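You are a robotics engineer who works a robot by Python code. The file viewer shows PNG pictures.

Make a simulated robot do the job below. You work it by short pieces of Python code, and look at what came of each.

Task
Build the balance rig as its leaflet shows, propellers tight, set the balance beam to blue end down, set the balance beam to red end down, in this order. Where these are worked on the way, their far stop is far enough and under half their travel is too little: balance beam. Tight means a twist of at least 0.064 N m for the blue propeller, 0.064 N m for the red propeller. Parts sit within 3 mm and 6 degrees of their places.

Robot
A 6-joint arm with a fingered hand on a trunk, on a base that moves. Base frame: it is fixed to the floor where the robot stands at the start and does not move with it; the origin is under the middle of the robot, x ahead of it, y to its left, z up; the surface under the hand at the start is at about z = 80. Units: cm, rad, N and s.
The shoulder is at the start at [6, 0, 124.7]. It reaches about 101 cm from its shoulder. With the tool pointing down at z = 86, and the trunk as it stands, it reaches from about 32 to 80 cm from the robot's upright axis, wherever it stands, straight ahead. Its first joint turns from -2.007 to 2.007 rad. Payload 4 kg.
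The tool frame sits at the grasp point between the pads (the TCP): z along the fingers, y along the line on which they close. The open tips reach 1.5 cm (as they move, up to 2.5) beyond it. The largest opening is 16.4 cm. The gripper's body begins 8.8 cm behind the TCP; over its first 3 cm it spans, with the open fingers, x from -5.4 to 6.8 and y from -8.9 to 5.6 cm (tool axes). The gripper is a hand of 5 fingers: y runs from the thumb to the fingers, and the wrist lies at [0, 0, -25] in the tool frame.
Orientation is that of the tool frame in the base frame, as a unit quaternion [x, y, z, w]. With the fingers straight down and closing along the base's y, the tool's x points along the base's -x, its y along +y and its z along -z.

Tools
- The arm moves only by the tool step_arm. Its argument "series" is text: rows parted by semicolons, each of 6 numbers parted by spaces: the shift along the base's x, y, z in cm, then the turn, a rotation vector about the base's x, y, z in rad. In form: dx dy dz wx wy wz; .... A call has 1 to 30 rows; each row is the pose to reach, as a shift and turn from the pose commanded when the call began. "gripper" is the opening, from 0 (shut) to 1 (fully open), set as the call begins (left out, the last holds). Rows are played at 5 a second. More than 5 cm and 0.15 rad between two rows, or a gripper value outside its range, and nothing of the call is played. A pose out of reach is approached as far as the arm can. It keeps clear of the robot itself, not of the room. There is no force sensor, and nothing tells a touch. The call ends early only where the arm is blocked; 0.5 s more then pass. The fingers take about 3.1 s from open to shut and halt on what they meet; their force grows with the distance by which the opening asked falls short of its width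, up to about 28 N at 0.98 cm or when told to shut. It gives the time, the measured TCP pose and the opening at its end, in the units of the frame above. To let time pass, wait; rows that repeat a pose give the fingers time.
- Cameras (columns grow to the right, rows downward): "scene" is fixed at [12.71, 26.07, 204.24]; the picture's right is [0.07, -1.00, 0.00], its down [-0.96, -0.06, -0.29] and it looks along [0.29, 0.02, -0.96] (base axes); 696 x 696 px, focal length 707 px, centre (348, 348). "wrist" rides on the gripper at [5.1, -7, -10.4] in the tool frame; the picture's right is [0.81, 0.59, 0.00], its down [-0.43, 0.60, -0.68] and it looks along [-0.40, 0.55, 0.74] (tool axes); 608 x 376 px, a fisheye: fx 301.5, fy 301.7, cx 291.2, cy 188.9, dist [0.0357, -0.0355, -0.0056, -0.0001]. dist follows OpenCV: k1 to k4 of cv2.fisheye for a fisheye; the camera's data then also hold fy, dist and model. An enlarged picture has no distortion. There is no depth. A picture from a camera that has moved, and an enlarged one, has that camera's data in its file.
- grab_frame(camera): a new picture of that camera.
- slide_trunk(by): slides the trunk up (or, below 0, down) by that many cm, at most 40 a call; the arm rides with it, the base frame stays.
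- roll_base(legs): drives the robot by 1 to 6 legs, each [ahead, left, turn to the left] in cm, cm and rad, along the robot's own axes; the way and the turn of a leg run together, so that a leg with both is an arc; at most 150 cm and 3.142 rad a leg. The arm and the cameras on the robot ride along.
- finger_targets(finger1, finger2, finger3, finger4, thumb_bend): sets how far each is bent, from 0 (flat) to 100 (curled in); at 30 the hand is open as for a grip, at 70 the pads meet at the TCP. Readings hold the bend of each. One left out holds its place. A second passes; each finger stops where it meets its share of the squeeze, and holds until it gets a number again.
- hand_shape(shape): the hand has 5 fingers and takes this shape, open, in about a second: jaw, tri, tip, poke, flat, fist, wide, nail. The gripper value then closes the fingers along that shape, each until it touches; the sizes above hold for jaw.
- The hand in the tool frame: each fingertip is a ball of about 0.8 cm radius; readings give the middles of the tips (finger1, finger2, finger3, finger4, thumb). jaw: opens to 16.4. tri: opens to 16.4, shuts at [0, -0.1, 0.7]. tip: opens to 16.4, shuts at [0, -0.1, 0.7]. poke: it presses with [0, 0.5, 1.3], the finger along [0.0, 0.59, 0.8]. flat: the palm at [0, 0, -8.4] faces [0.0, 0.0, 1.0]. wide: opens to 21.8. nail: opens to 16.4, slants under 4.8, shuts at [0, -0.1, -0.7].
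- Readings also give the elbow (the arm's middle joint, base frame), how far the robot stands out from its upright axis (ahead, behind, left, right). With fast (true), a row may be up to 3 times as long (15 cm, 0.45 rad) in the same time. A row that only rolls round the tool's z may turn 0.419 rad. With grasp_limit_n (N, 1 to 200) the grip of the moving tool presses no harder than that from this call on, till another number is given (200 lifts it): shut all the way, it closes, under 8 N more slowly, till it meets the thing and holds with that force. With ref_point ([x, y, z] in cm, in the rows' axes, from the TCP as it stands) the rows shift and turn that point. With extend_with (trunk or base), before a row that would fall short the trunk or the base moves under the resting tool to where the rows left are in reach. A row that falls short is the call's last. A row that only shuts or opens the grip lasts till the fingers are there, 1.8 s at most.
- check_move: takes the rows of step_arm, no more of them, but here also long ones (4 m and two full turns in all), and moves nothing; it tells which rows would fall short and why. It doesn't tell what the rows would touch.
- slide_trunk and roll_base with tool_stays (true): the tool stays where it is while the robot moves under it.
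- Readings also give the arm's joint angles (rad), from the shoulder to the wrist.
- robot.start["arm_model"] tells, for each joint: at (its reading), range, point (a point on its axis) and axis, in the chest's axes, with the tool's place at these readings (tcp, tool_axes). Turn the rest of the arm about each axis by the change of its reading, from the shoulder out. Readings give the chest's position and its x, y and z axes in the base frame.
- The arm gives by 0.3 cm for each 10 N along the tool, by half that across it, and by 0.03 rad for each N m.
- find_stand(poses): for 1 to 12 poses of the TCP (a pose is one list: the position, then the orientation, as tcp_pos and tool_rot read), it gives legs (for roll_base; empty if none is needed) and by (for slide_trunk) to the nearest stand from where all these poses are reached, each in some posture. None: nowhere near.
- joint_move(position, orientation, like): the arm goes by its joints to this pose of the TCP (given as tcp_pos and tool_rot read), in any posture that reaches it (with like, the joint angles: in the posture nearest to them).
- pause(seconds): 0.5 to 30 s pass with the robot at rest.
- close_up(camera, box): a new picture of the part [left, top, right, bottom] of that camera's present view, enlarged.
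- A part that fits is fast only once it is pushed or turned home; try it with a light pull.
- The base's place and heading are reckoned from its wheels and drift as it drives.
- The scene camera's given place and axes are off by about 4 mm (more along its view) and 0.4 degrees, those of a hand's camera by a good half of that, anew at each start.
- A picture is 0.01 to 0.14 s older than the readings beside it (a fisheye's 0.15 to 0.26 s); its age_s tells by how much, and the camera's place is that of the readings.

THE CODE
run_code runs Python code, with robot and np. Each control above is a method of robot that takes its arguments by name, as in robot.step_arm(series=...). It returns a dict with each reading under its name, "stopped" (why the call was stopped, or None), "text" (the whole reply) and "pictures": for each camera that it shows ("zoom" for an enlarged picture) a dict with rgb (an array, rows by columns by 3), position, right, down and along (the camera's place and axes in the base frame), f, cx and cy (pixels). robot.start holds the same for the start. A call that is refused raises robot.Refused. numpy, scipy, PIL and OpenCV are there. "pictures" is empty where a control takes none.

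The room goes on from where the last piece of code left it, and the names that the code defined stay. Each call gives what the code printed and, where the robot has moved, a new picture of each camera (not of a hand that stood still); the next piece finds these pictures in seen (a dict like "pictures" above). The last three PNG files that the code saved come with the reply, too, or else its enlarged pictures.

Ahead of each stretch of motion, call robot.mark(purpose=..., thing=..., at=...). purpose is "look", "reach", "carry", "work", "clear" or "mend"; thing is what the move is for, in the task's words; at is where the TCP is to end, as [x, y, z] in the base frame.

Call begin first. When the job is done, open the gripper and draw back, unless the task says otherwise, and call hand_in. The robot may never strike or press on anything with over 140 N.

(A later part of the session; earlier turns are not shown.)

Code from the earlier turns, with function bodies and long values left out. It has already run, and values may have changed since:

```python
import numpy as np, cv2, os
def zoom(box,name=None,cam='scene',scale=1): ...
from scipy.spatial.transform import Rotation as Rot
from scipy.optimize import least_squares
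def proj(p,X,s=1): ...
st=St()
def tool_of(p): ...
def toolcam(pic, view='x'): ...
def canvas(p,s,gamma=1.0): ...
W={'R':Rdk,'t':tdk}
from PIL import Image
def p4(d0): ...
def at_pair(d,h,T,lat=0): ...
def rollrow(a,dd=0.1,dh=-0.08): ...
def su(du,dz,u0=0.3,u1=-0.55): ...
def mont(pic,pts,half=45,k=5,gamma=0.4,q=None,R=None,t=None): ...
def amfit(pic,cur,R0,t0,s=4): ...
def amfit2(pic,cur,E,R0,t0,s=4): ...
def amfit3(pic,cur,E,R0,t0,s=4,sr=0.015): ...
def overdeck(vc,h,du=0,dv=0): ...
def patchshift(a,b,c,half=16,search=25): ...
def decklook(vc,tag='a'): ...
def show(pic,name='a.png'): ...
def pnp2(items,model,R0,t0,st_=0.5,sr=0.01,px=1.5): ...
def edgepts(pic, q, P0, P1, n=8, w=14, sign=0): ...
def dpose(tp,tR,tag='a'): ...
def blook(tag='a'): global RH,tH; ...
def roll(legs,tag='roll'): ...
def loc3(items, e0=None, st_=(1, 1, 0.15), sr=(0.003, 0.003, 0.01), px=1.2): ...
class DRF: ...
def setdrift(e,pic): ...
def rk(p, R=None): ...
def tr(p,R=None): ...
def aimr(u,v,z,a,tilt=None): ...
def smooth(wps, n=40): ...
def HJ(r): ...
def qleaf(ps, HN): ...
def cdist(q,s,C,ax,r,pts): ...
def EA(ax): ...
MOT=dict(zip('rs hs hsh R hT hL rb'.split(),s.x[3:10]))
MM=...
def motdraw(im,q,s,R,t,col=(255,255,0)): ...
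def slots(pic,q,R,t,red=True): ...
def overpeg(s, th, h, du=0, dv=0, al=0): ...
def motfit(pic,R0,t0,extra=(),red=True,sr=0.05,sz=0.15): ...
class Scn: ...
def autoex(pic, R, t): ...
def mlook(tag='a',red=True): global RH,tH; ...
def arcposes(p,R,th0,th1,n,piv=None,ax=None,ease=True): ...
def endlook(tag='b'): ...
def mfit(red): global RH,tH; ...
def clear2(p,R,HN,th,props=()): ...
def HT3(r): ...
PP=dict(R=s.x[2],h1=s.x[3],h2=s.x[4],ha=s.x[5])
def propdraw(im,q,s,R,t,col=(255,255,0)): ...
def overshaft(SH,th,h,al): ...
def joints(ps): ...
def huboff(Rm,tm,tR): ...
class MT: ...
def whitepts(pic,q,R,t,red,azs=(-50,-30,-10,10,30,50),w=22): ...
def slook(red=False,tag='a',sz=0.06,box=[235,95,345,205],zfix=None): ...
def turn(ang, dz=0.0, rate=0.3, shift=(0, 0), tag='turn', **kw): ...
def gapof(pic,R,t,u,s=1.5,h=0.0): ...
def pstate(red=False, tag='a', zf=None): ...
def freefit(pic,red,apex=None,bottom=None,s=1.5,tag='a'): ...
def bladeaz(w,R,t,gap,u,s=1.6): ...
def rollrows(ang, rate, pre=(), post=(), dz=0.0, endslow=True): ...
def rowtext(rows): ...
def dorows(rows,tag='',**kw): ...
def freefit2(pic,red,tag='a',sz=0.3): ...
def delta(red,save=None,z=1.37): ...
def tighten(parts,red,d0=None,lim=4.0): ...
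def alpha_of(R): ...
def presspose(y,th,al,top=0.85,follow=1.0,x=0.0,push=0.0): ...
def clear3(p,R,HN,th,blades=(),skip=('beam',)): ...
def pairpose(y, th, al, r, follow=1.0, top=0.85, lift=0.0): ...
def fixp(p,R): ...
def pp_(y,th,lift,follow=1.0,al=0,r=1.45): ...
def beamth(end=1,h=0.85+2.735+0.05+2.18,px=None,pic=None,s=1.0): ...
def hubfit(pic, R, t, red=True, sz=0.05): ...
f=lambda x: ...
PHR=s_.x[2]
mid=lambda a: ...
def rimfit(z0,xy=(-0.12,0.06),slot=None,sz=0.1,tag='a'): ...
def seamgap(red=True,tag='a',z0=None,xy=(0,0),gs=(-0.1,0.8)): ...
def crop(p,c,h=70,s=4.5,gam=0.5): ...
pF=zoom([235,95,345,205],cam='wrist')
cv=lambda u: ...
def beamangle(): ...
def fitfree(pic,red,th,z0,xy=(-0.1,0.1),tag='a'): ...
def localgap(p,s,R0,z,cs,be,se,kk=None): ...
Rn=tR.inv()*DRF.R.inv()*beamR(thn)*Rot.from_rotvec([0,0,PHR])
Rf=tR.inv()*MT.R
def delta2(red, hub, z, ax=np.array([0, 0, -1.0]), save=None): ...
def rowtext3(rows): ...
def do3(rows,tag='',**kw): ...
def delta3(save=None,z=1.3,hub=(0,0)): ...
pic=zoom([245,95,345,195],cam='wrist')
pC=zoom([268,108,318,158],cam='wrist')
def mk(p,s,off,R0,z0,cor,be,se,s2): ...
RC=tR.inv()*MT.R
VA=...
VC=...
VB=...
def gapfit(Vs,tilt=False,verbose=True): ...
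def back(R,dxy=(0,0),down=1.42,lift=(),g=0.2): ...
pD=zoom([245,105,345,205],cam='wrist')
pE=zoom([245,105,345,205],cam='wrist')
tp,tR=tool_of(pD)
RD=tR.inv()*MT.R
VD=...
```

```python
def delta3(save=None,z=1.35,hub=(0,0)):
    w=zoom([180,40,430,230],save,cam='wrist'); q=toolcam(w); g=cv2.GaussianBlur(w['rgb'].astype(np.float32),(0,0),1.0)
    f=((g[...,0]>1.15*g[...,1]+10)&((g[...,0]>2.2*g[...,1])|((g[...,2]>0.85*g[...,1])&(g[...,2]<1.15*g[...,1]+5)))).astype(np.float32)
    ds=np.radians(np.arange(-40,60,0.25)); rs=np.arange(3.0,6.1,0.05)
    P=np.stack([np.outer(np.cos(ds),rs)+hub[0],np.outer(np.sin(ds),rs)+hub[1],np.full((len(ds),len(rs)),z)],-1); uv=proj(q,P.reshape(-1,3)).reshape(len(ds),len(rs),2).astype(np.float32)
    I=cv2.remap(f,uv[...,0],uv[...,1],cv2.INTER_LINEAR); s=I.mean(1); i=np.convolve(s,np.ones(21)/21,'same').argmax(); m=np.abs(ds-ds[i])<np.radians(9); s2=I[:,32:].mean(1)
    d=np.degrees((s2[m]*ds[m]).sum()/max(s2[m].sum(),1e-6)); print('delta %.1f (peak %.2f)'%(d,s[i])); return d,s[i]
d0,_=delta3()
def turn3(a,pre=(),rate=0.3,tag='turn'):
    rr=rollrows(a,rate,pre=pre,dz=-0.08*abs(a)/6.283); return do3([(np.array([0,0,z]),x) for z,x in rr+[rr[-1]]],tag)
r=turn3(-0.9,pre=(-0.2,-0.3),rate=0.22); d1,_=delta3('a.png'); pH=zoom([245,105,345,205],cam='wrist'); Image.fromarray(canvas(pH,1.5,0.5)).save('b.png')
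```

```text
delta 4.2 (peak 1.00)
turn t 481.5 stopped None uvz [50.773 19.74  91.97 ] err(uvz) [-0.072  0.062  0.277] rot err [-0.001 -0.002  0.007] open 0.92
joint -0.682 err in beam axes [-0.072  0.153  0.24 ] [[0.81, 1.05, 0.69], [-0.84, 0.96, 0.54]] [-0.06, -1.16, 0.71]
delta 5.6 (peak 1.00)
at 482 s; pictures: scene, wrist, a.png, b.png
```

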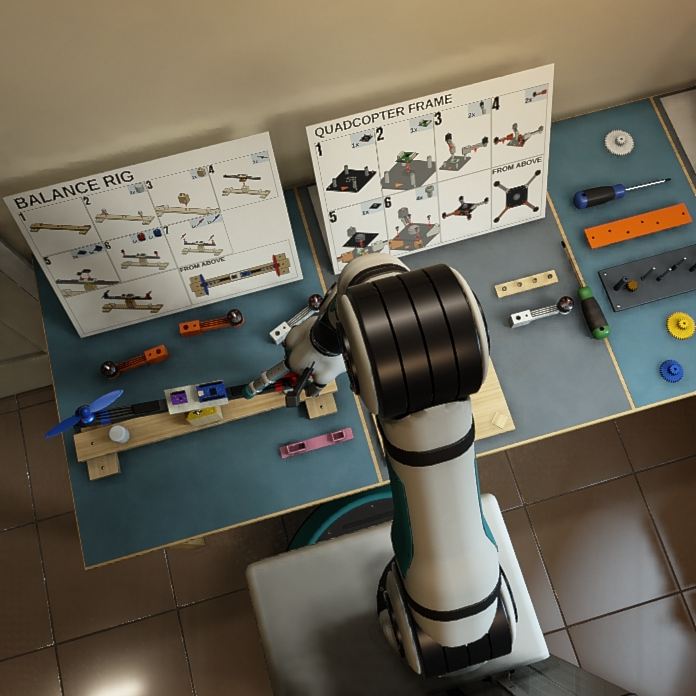

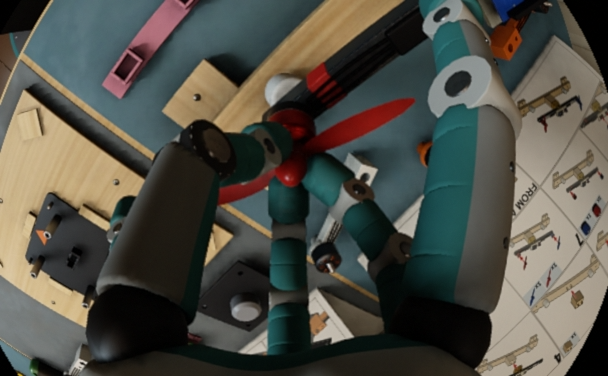

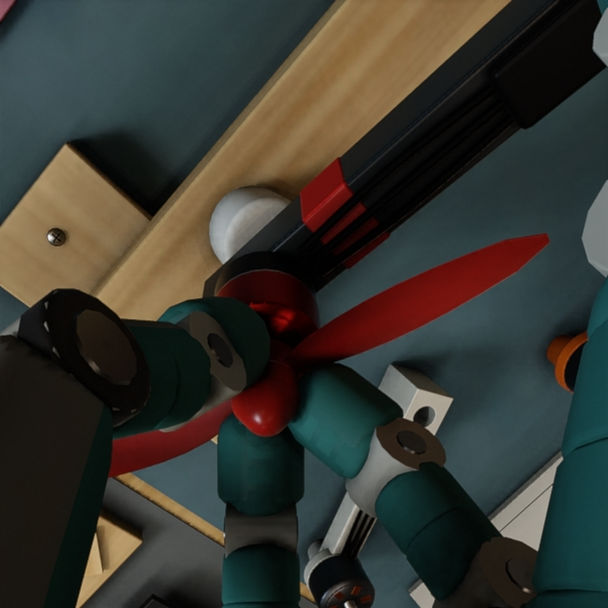

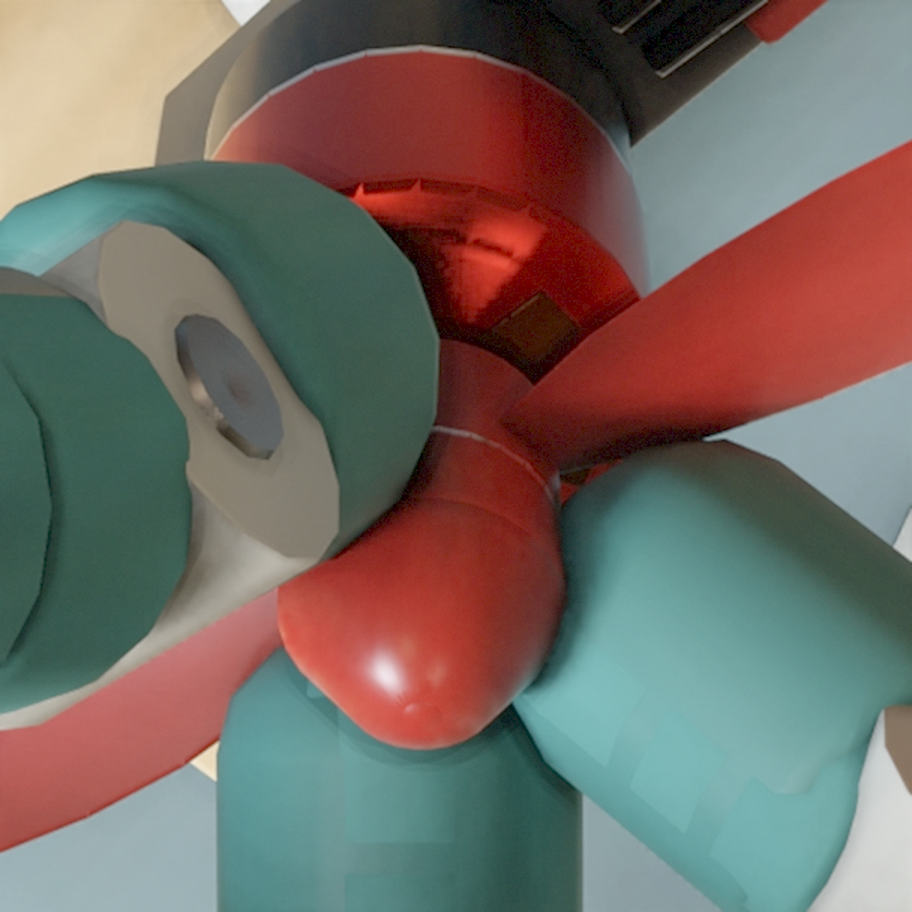

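```python
r=turn3(-1.1,pre=(-0.08,),rate=0.3); d2,_=delta3(); pI=zoom([245,105,345,205],cam='wrist')
if abs(d2-d0)<8:
    r=turn3(-1.12,rate=0.3); d3,_=delta3('a.png')
pJ=zoom([245,105,345,205],cam='wrist'); Image.fromarray(np.hstack([canvas(pI,1.2,0.5),canvas(pJ,1.2,0.5)])).save('b.png')
```

```text
turn t 483.3 stopped None uvz [50.821 19.755 91.96 ] err(uvz) [-0.024  0.045  0.356] rot err [-0.004 -0.001  0.005] open 0.92
joint -1.777 err in beam axes [-0.024  0.163  0.32 ] [[0.81, 1.05, 0.69], [-0.72, 0.98, 0.54]] [-0.06, -1.16, 0.71]
delta 5.8 (peak 1.00)
turn t 484.8 stopped None uvz [50.913 19.807 92.07 ] err(uvz) [0.069 0.092 0.479] rot err [ 0.001 -0.003  0.002] open 0.91
joint -2.913 err in beam axes [0.069 0.249 0.42 ] [[0.81, 1.05, 0.69], [-0.72, 0.98, 0.54]] [-0.06, -1.16, 0.71]
delta 3.6 (peak 1.00)
at 485 s; pictures: scene, wrist, a.png, b.png
```

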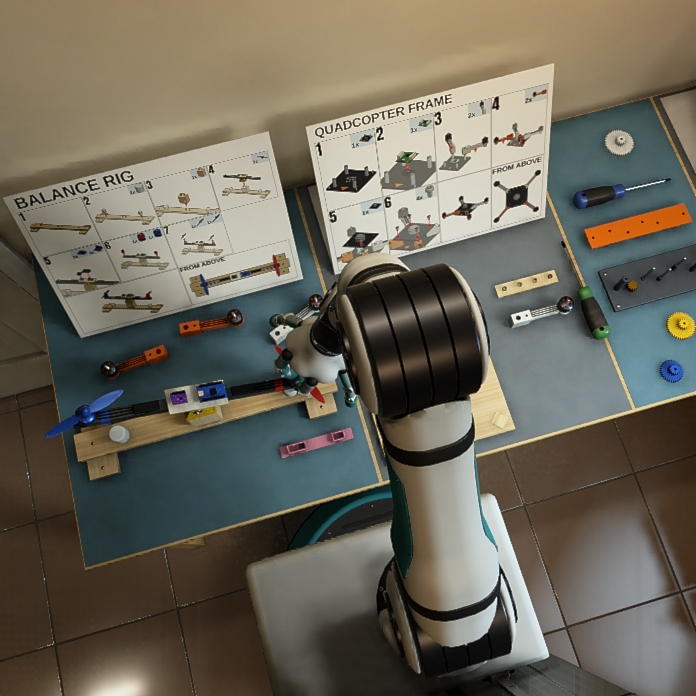

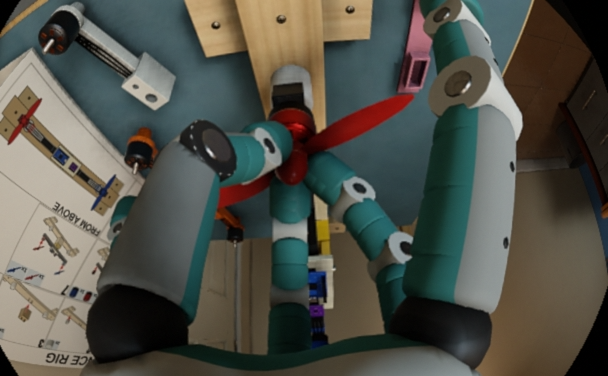

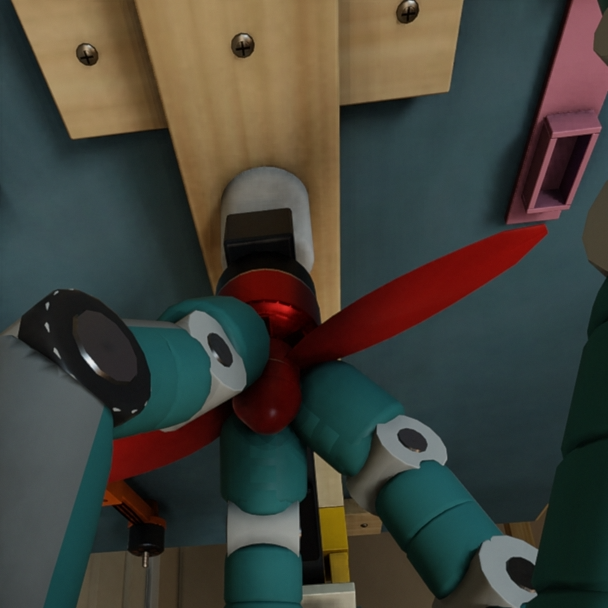

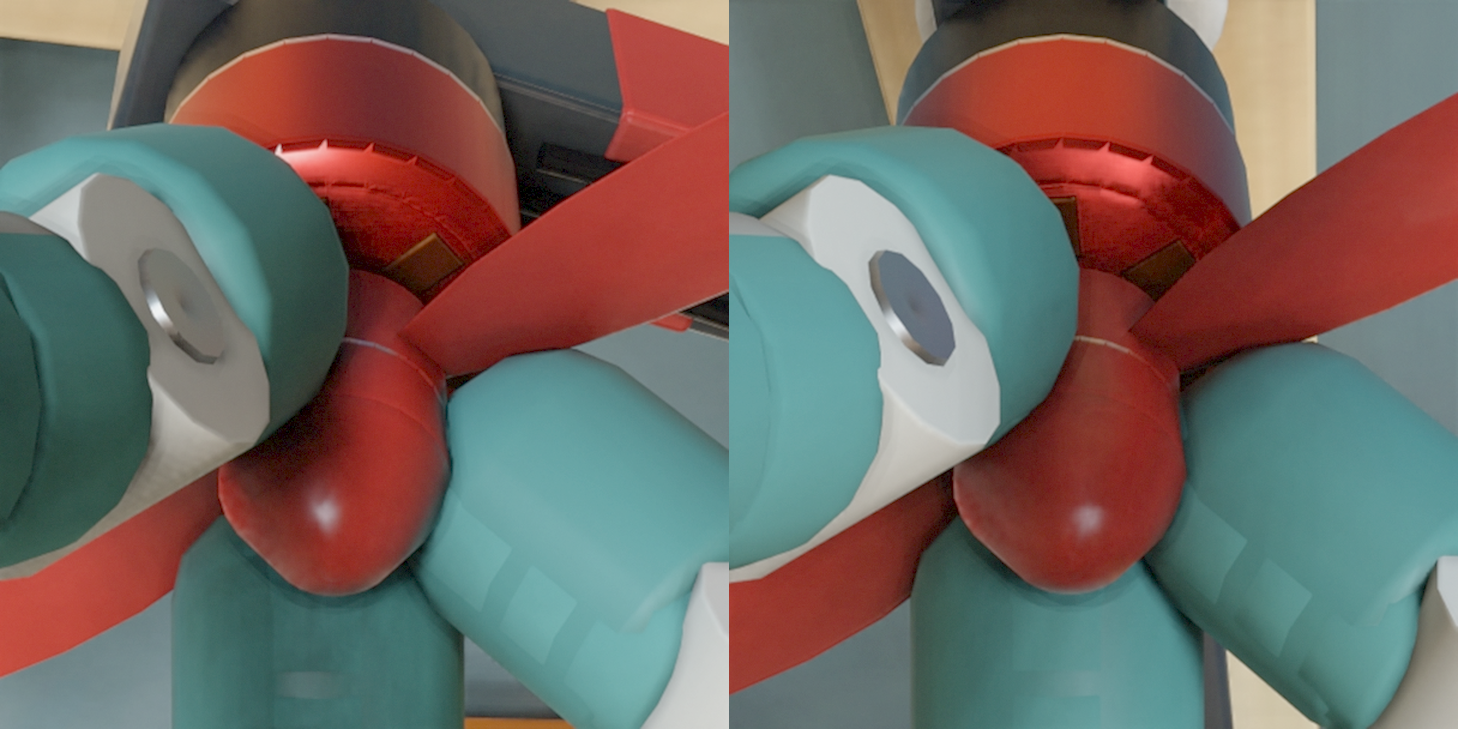

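```python
def ingrip(p):
    q=toolcam(p); tp,tR=tool_of(p); R0=tR.inv()*MT.R; t0=np.array([-0.1,0.05,4.9]); azs=np.arange(-42,43,3)
    best=max([(len(whitepts(p,q,R0,t0+[-0.59*b,0.81*b,0],True,azs=azs,w=10)),-abs(b),b) for b in np.arange(-0.45,0.46,0.15)]); t0=t0+[-0.59*best[2],0.81*best[2],0]
    ex=whitepts(p,q,R0,t0,True,azs=azs,w=12); ax=np.array([0,0,-1.]) if False else R0.apply([0,0,1.])
    s_=least_squares(lambda x:cdist(q,1.0,np.r_[x,4.9]+ax*MOT['hL'],ax,MOT['R'],[np.array(u) for _,u,_ in ex]),t0[:2],jac='3-point',loss='soft_l1'); t=np.r_[s_.x,4.9]
    toc=q['position']-t; er=toc-ax*(toc@ax); er/=np.linalg.norm(er); g=cv2.GaussianBlur(p['rgb'].astype(np.float32),(0,0),0.9)[...,1]; G=np.arange(0.1,0.7,0.002); sc_=[]
    for gg in G:
        P=np.array([t+ax*(MOT['hs']+gg+PP['h1'])+Rot.from_rotvec(ax*a).apply(er)*PP['R'] for a in np.radians(np.arange(-24,25,2))]); uv=proj(q,P).astype(np.float32); uv=uv[uv[:,0]>np.median(uv[:,0])+6]
        f=lambda dy:cv2.remap(g,uv[None,:,0],uv[None,:,1]+dy,cv2.INTER_CUBIC)[0]; sc_.append(np.mean(f(0)-0.5*(f(-3.5)+f(3.5))))
    c=(R0*Rot.from_rotvec([0,0,-PHR])).inv().apply(q['position']); return round(G[int(np.argmax(sc_))],3),round(float(max(sc_)),1),t.round(2),ax.round(3),'cam az %.0f'%(np.degrees(np.arctan2(c[1],c[0]))%360)
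for n in['pic1','pic15','pA','pB','pF','pG','pD','pE','pH','pI','pJ']: print(n,ingrip(globals()[n]))
r=do3([(np.array([0,0,z]),0) for z in(0.15,0.28)],'ease')
r=do3([(np.array([0,0,z]),0) for z in(0.0,0.0,0.05,0.4,0.85,1.25,1.4,1.4)],'let go',gripper=0.22)
pK=zoom([268,108,318,158],cam='wrist'); Image.fromarray(canvas(pK,2.0,0.5)[100:1100,100:1100]).save('a.png'); beamangle()
```

```text
pic1 (np.float64(0.344), 4.8, array([-0.15, -0.01,  4.9 ]), array([-0.001, -0.003, -1.   ]), 'cam az 244')
pic15 (np.float64(0.444), 10.3, array([-0.07, -0.06,  4.9 ]), array([-0.001,  0.   , -1.   ]), 'cam az 158')
pA (np.float64(0.372), 7.6, array([-0.17,  0.05,  4.9 ]), array([ 0.   ,  0.002, -1.   ]), 'cam az 291')
pB (np.float64(0.406), 6.9, array([-0.14,  0.02,  4.9 ]), array([-0.001,  0.005, -1.   ]), 'cam az 291')
pF (np.float64(0.398), 34.0, array([-0.18,  0.23,  4.9 ]), array([-0.003,  0.001, -1.   ]), 'cam az 291')
pG (np.float64(0.616), 25.4, array([-0.17,  0.08,  4.9 ]), array([ 0.002, -0.004, -1.   ]), 'cam az 263')
pD (np.float64(0.412), 12.2, array([ 0.17, -0.05,  4.9 ]), array([-0.005,  0.002, -1.   ]), 'cam az 85')
pE (np.float64(0.466), 25.8, array([0.08, 0.08, 4.9 ]), array([-0.004,  0.002, -1.   ]), 'cam az 85')
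pH (np.float64(0.416), 18.2, array([-0.02,  0.08,  4.9 ]), array([-0.003, -0.001, -1.   ]), 'cam az 137')
pI (np.float64(0.418), 15.4, array([-0.01,  0.07,  4.9 ]), array([-0.006, -0.006, -1.   ]), 'cam az 199')
pJ (np.float64(0.39), 28.4, array([0.  , 0.08, 4.9 ]), array([-0.002, -0.001, -1.   ]), 'cam az 264')
ease t 485.6 stopped None uvz [50.886 19.7   92.11 ] err(uvz) [0.041 0.08  0.256] rot err [ 0.001 -0.003  0.002] open 0.91
joint -2.909 err in beam axes [0.041 0.162 0.214] [[0.81, 1.05, 0.69], [-0.68, 1.06, 0.56]] [-0.06, -1.16, 0.71]
let go t 488.3 stopped None uvz [50.883 19.244 93.48 ] err(uvz) [0.037 0.098 0.308] rot err [ 0.001 -0.003  0.002] open 3.57
joint -2.868 err in beam axes [0.038 0.197 0.257] [[1.44, 2.15, 0.59], [-1.51, 2.1, 0.57]] [0.07, -2.58, 0.71]
beam angle 0.347 blue blade az 113.2 r 6.38 [1.  0.7 0.9 0.7 0.7]
at 488 s; pictures: scene, wrist, a.png
```

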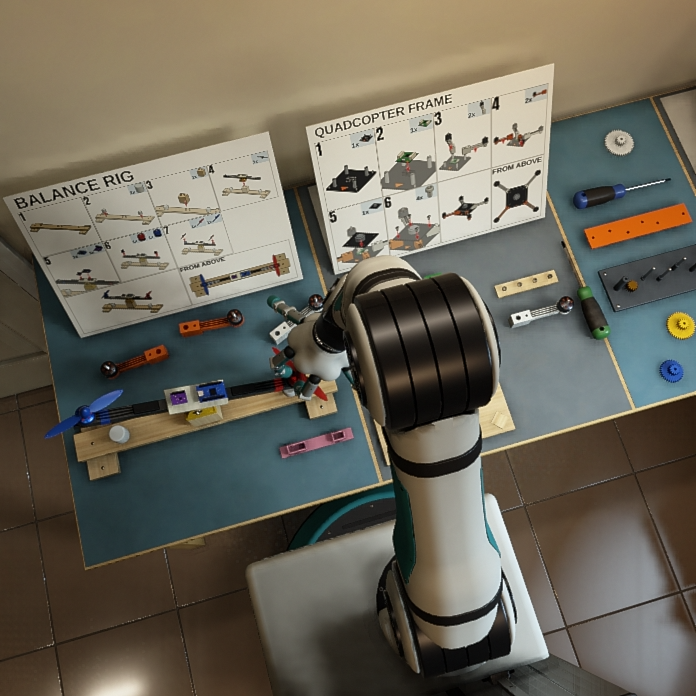

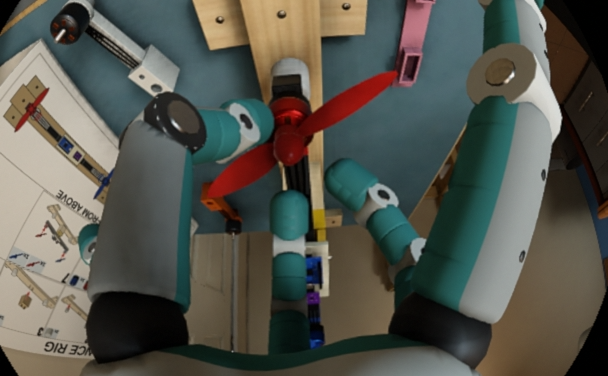

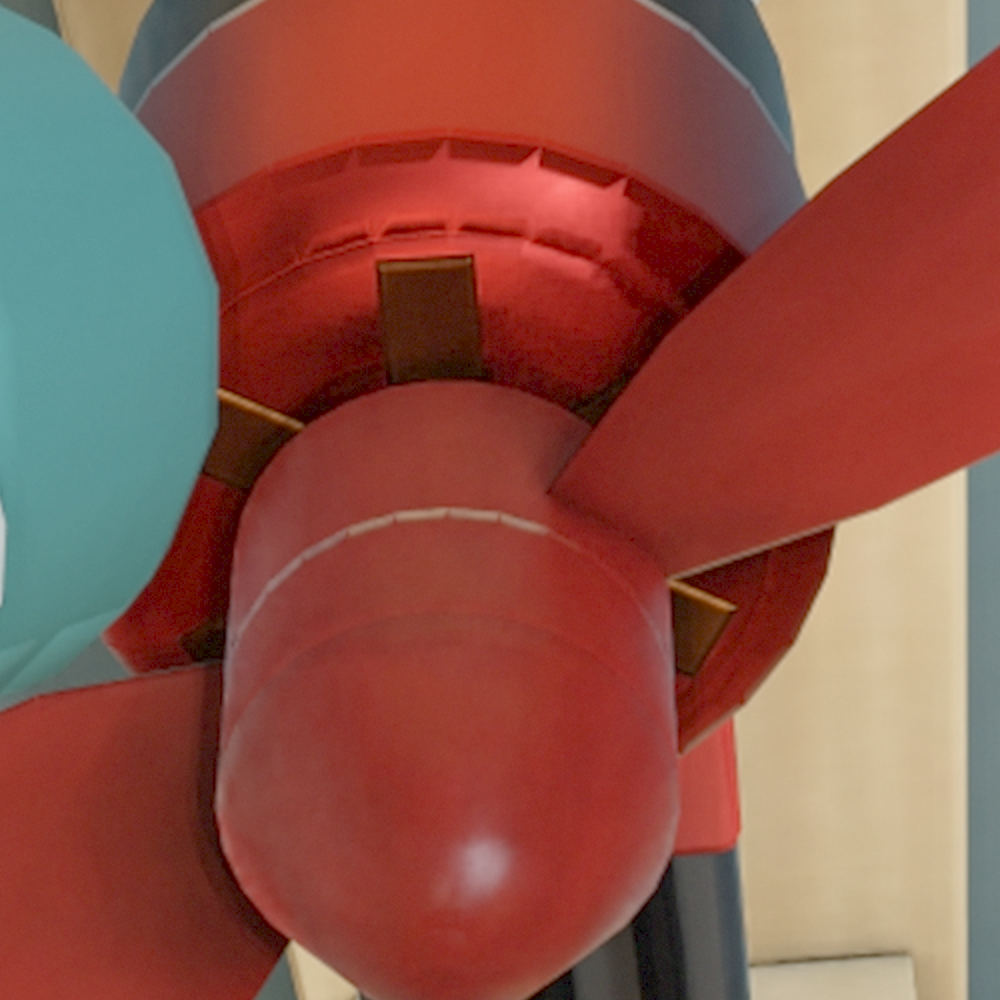

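```python
tp,tR=tool_of(pK)
VK=mk(pK,2.0,np.array([100,100]),tR.inv()*MT.R,6.4,[('o',(377,262)),('o',(473,256)),('o',(737,607)),('o',(694,676)),('o',(182,636))],[(250,490),(300,430),(370,392),(440,380),(520,390),(585,420)],[(232,645),(300,560),(390,518),(450,512),(540,529),(610,572)],[(440,613),(300,660)])
r=back(3.15,(-0.03,0.0),down=1.45)
pL=zoom([268,128,318,178],cam='wrist'); Image.fromarray(canvas(pL,2.0,0.45)[0:1000,100:1100]).save('a.png')
```

```text
back t 491.5 stopped None uvz [50.68  19.688 91.97 ] err(uvz) [-0.135  0.052  0.163] rot err [0.001 0.003 0.01 ] open 3.21
joint 0.255 err in beam axes [-0.134  0.104  0.136] [[1.37, 1.96, 0.7], [-1.34, 2.01, 0.69]] [-0.01, -2.4, 0.74]
at 492 s; pictures: scene, wrist, a.png
```

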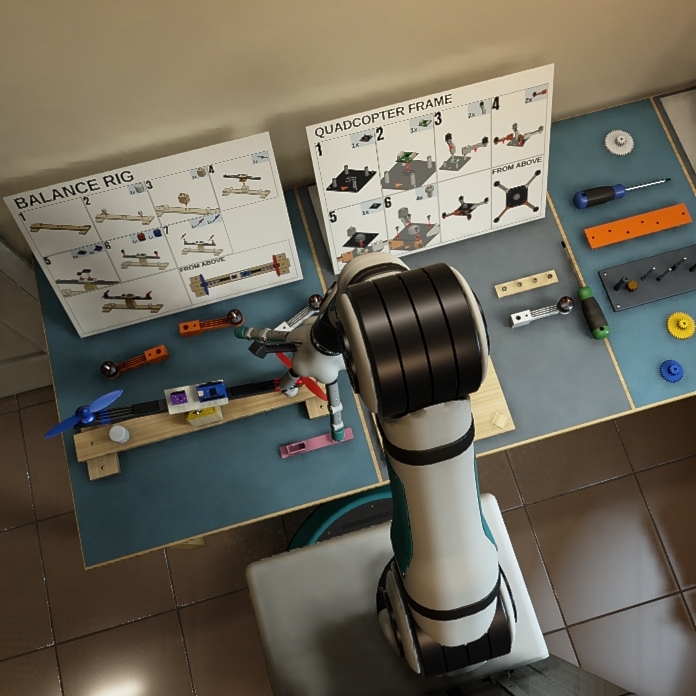

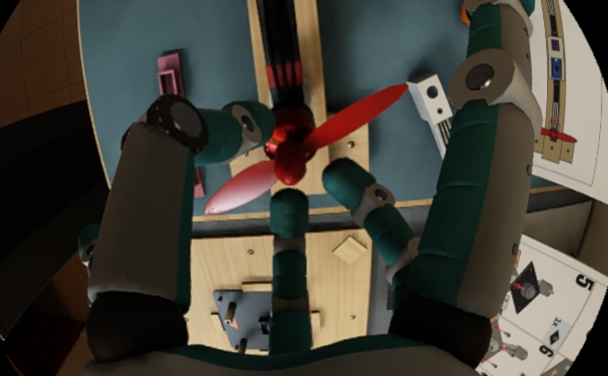

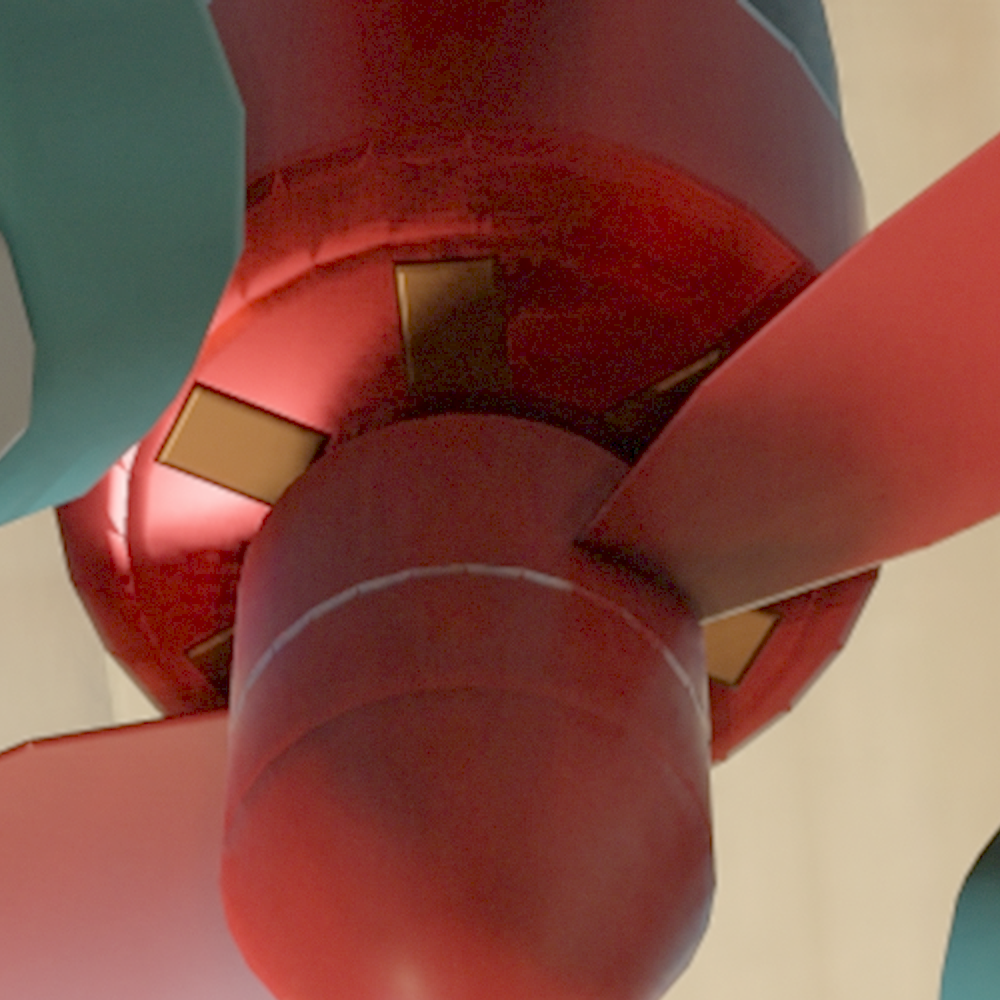

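```python
tp,tR=tool_of(pL)
VL=mk(pL,2.0,np.array([100,0]),tR.inv()*MT.R,4.95,[('o',(394,265)),('o',(496,257)),('o',(196,383)),('o',(156,459)),('i',(332,434)),('o',(782,617)),('o',(737,687)),('o',(188,652))],[(275,505),(330,450),(400,420),(470,412),(550,424),(620,460)],[(245,685),(300,624),(380,581),(460,569),(550,581),(620,617),(690,688)],[(310,730),(460,688)])
gapfit([VA,VB,VC,VD,VK,VL]); gapfit([VA,VB,VC,VD,VK,VL],True)
```

```text
shape [1.079 0.606 0.165 0.757 0.843 1.444] rms 0.69
  t [-0.21  0.25  4.9 ] gap 0.317 +- 0.010 tilt [-0. -0.]
  t [-0.02  0.16  5.6 ] gap 0.276 +- 0.011 tilt [ 0. -0.]
  t [-0.25  0.16  6.23] gap 0.256 +- 0.012 tilt [ 0. -0.]
  t [0.08 0.06 5.14] gap 0.382 +- 0.011 tilt [ 0. -0.]
  t [-0.07  0.02  6.29] gap 0.250 +- 0.013 tilt [-0.  0.]
  t [0.03 0.04 4.88] gap 0.386 +- 0.011 tilt [-0.  0.]
shape [1.079 0.607 0.165 0.757 0.825 1.415] rms 0.64
  t [-0.21  0.25  4.9 ] gap 0.307 +- 0.021 tilt [0.004 0.014]
  t [-0.01  0.16  5.58] gap 0.262 +- 0.022 tilt [ 0.028 -0.008]
  t [-0.26  0.18  6.26] gap 0.238 +- 0.021 tilt [0.021 0.01 ]
  t [0.09 0.06 5.13] gap 0.376 +- 0.020 tilt [ 0.005 -0.013]
  t [-0.08  0.03  6.31] gap 0.236 +- 0.022 tilt [0.009 0.016]
  t [0.03 0.04 4.89] gap 0.371 +- 0.021 tilt [-0.022 -0.007]
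at 492 s; pictures: none, as the robot has not moved
```

```python
robot.mark(purpose='work',thing='red propeller',at=[float(x) for x in st.p])
r=do3([(np.zeros(3),0)]*2,'grip',gripper=0.0,grasp_limit_n=12); d0,_=delta3()
def xaz(): x=W['R'].inv().apply(st.R.apply([1.,0,0])); return np.degrees(np.arctan2(x[1],x[0]))
az=xaz()-(d0+1.5); wind=np.radians(180-az%180); print('blade az',az,'wind',wind,'joint after',st.last['joint angles'][-1]-wind)
assert st.last['joint angles'][-1]-wind>-2.93
rr=rollrows(-wind,0.39,post=(-0.17,-0.3,-0.3)); r=do3([(np.array([0,0,z]),a) for z,a in rr],'wind'); d1,_=delta3(); pM=zoom([245,105,345,205],cam='wrist'); print(ingrip(pM)); AZ0=xaz()-(d1+1.5); print('start az',AZ0)
S=2.92-st.last['joint angles'][-1]
r=turn3(S,rate=0.36); d2,_=delta3('a.png'); pN=zoom([245,105,345,205],cam='wrist'); print(ingrip(pN)); DONE=np.degrees(S)-(d1-d2); print('turned',DONE)
Image.fromarray(np.hstack([canvas(pM,1.2,0.5),canvas(pN,1.2,0.5)])).save('b.png')
```

```text
grip t 493.4 stopped None uvz [50.683 19.666 91.94 ] err(uvz) [-0.132  0.03   0.133] rot err [0.001 0.003 0.01 ] open 1.27
joint 0.253 err in beam axes [-0.132  0.073  0.115] [[0.68, 1.18, 0.66], [-0.83, 0.99, 0.57]] [-0.01, -1.38, 0.6]
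delta 5.9 (peak 1.00)
blade az 21.801120355465095 wind 2.7610913227633707 joint after -2.5080913227633705
wind t 496.2 stopped None uvz [50.738 19.911 91.82 ] err(uvz) [-0.076  0.174  0.295] rot err [-0.003 -0.009  0.003] open 1.19
joint -2.536 err in beam axes [-0.076  0.263  0.219] [[0.72, 1.04, 0.64], [-0.83, 0.99, 0.57]] [0.03, -1.3, 0.6]
delta 7.5 (peak 1.00)
(np.float64(0.398), 16.6, array([-0.16,  0.13,  4.9 ]), array([-0.006, -0.004, -1.   ]), 'cam az 241')
start az -181.5652712309813
turn t 500.3 stopped None uvz [50.997 20.01  91.65 ] err(uvz) [0.182 0.249 0.191] rot err [-0.001 -0.004  0.001] open 1.16
joint 2.918 err in beam axes [0.183 0.299 0.095] [[0.72, 1.04, 0.64], [-0.68, 1.0, 0.53]] [0.03, -1.3, 0.6]
delta 5.0 (peak 1.00)
(np.float64(0.416), 29.9, array([-0.15,  0.2 ,  4.9 ]), array([-0.   , -0.004, -1.   ]), 'cam az 289')
turned 310.14511169989964
at 500 s; pictures: scene, wrist, a.png, b.png
```

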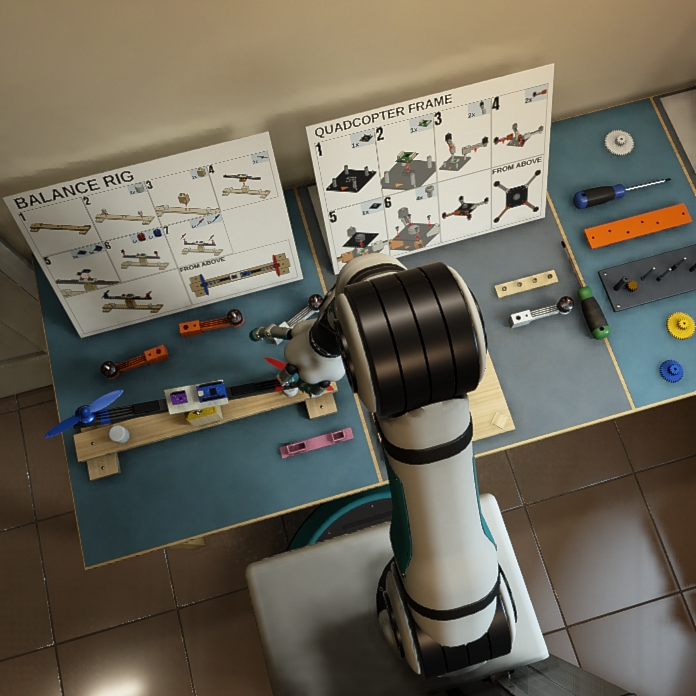

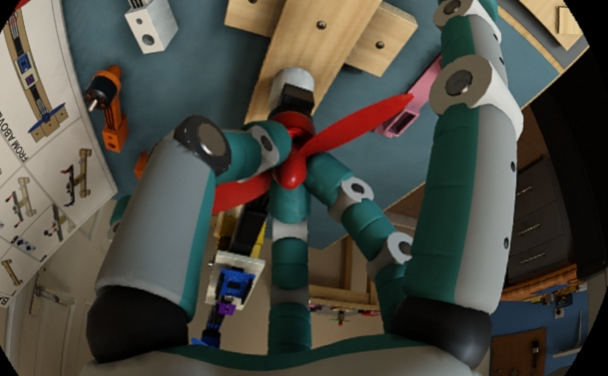

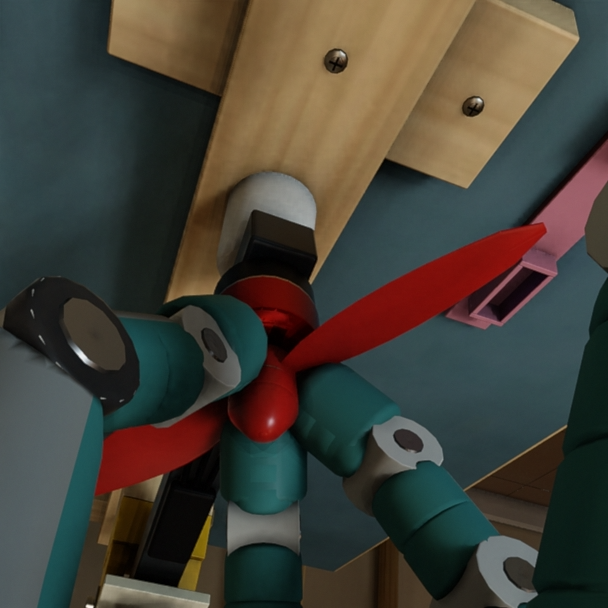

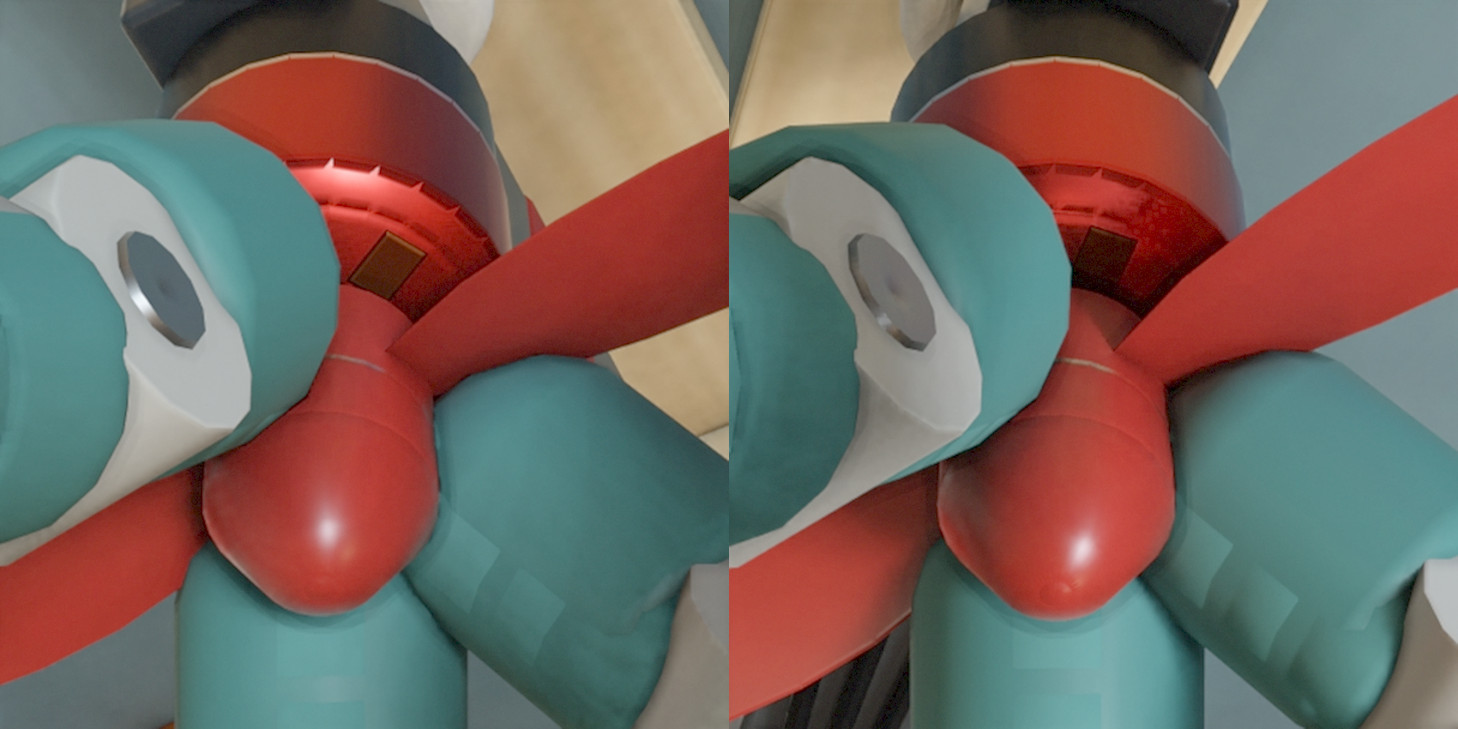

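```python
r=do3([(np.array([0,0,z]),0) for z in(0.1,0.1,0.15,0.55,1.05,1.55,1.75,1.75)],'let go',gripper=0.22)
pO=zoom([268,108,318,158],cam='wrist'); Image.fromarray(canvas(pO,2.0,0.45)[100:1100,100:1100]).save('a.png'); thn=beamangle()
```

```text
let go t 503.2 stopped None uvz [50.784 19.205 93.28 ] err(uvz) [-0.031  0.036  0.174] rot err [-0.003 -0.005  0.006] open 3.79
joint 2.964 err in beam axes [-0.031  0.092  0.151] [[1.56, 2.09, 0.51], [-1.55, 2.11, 0.53]] [-0.07, -2.65, 0.6]
beam angle 0.347 blue blade az 113.2 r 6.38 [1.  0.7 0.9 0.7 0.7]
at 503 s; pictures: scene, wrist, a.png
```

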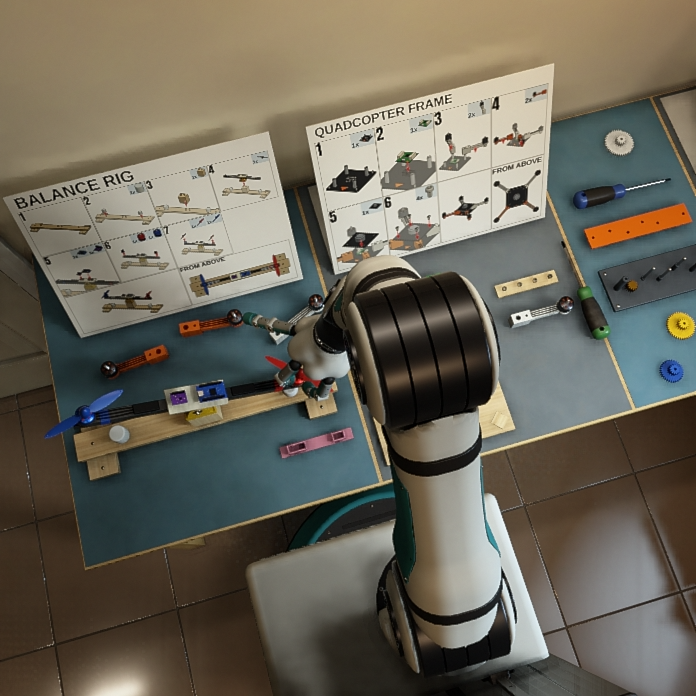

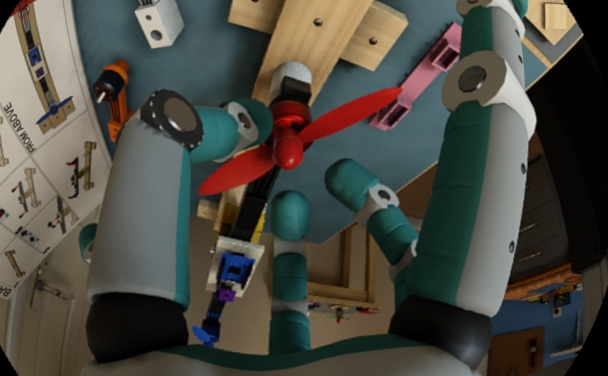

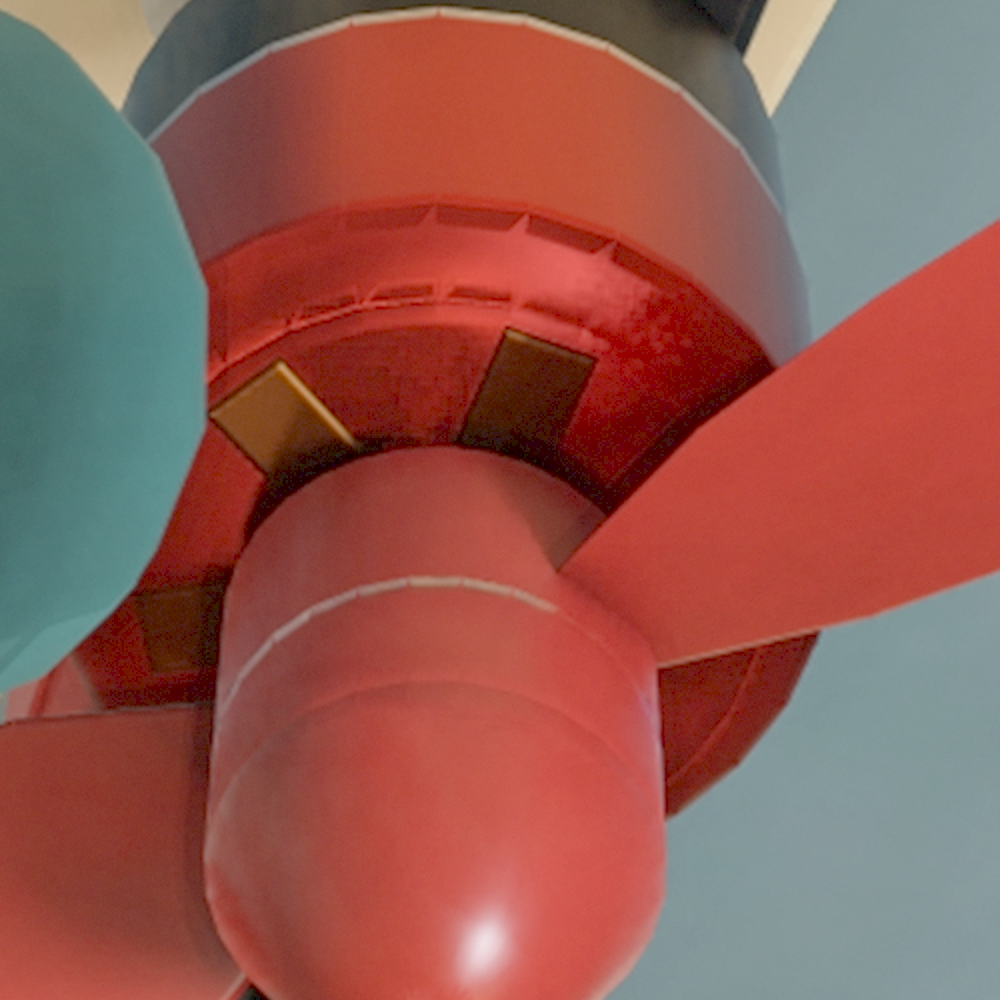

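```python
tp,tR=tool_of(pO)
VO=mk(pO,2.0,np.array([100,100]),tR.inv()*MT.R,6.2,[('o',(507,329)),('o',(597,361)),('i',(458,440)),('o',(209,416)),('o',(279,360)),('i',(361,447)),('o',(135,595)),('o',(153,671))],[(240,555),(290,495),(360,456),(440,446),(520,459),(590,500)],[(228,702),(275,637),(350,593),(430,582),(500,589),(555,609)],[(430,682),(300,715),(560,712)])
gapfit([VA,VC,VD,VK,VL,VO])
r=back(-3.3,(0.0,0.0),down=1.3)
pP=zoom([268,124,318,174],cam='wrist'); Image.fromarray(canvas(pP,2.0,0.45)[0:1000,100:1100]).save('a.png')
```

```text
shape [1.079 0.613 0.165 0.759 0.845 1.445] rms 0.70
  t [-0.21  0.25  4.91] gap 0.317 +- 0.010 tilt [-0. -0.]
  t [-0.25  0.17  6.24] gap 0.254 +- 0.012 tilt [ 0. -0.]
  t [0.08 0.07 5.15] gap 0.382 +- 0.011 tilt [ 0. -0.]
  t [-0.08  0.02  6.29] gap 0.252 +- 0.013 tilt [-0.  0.]
  t [0.03 0.04 4.89] gap 0.387 +- 0.011 tilt [-0.  0.]
  t [-0.21  0.16  6.15] gap 0.248 +- 0.012 tilt [ 0. -0.]
back t 506.5 stopped None uvz [50.693 19.726 92.13 ] err(uvz) [-0.121  0.117  0.247] rot err [-0.007  0.003  0.006] open 3.37
joint -0.347 err in beam axes [-0.121  0.194  0.193] [[1.38, 1.91, 0.72], [-1.48, 1.97, 0.63]] [0.01, -2.4, 0.53]
at 507 s; pictures: scene, wrist, a.png
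```

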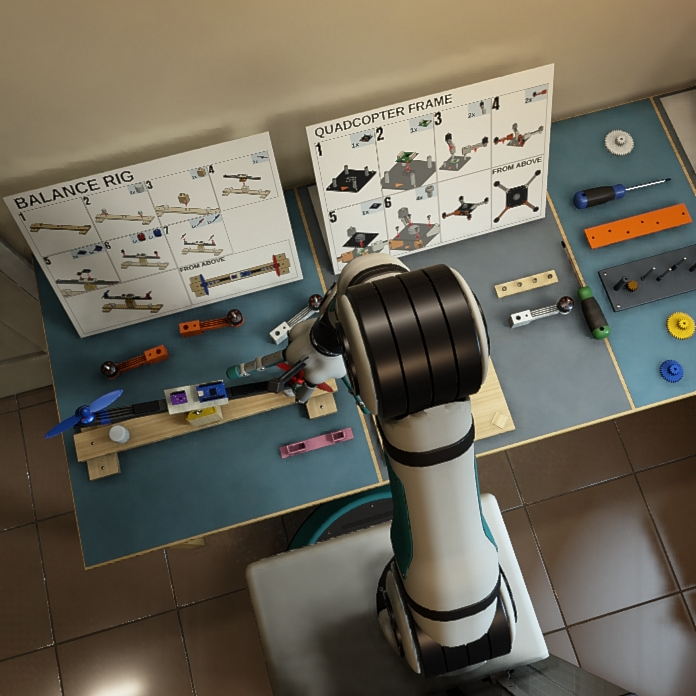

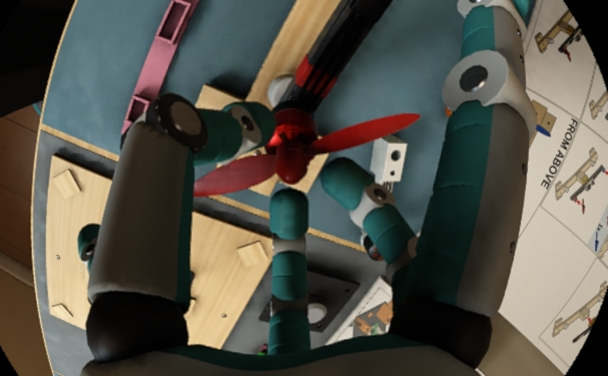

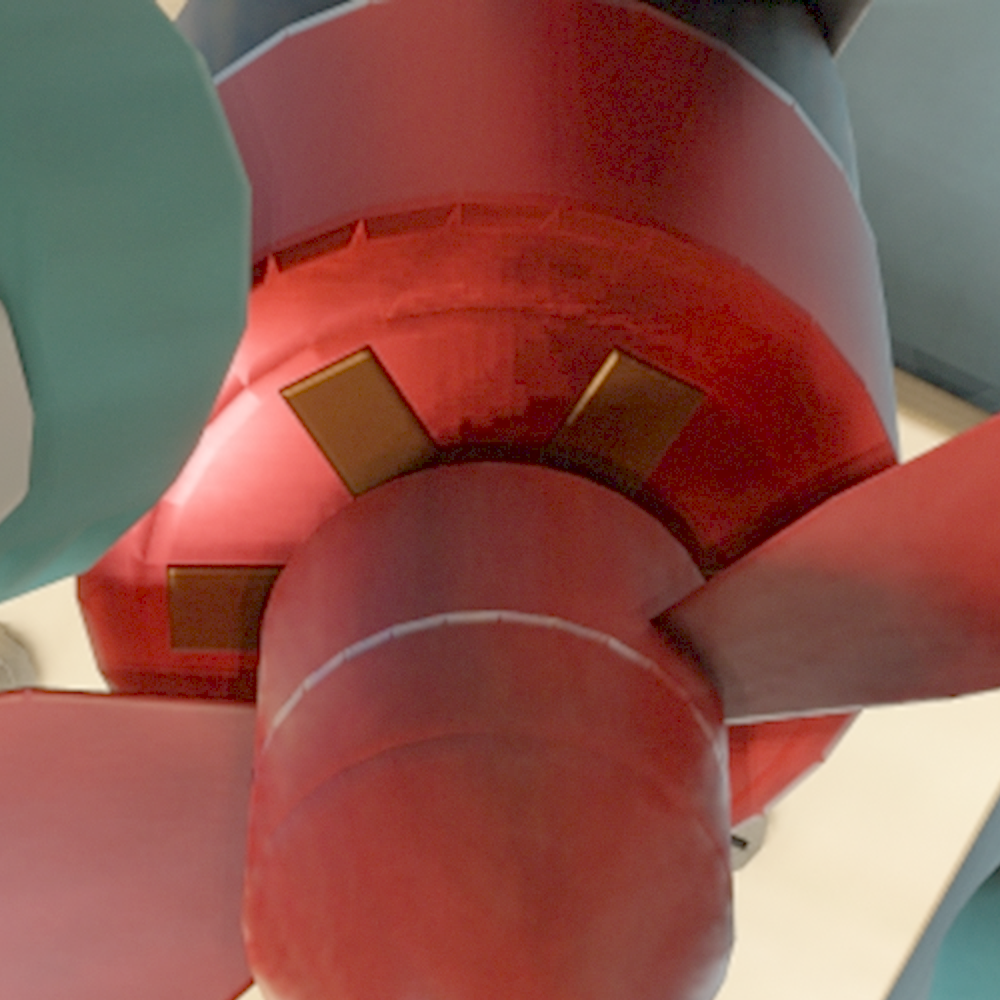

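```python
tp,tR=tool_of(pP)
VP=mk(pP,2.0,np.array([100,0]),tR.inv()*MT.R,4.95,[('o',(281,391)),('o',(369,347)),('o',(615,349)),('o',(705,394)),('o',(168,568)),('o',(170,650))],[(285,568),(340,512),(400,476),(490,462),(570,472),(640,503),(695,560)],[(275,730),(320,675),(400,630),(480,616),(560,623),(630,655),(700,712)],[(350,772),(480,733)])
gapfit([VA,VC,VD,VK,VL,VO,VP])
```

```text
shape [1.08  0.613 0.166 0.759 0.847 1.447] rms 0.68
  t [-0.21  0.26  4.92] gap 0.315 +- 0.010 tilt [-0. -0.]
  t [-0.26  0.18  6.25] gap 0.252 +- 0.012 tilt [ 0. -0.]
  t [0.07 0.08 5.16] gap 0.381 +- 0.011 tilt [ 0. -0.]
  t [-0.08  0.03  6.31] gap 0.251 +- 0.013 tilt [-0.  0.]
  t [0.02 0.05 4.9 ] gap 0.386 +- 0.011 tilt [-0.  0.]
  t [-0.22  0.16  6.16] gap 0.247 +- 0.011 tilt [ 0. -0.]
  t [0.06 0.1  4.86] gap 0.256 +- 0.010 tilt [ 0. -0.]
at 507 s; pictures: none, as the robot has not moved
```

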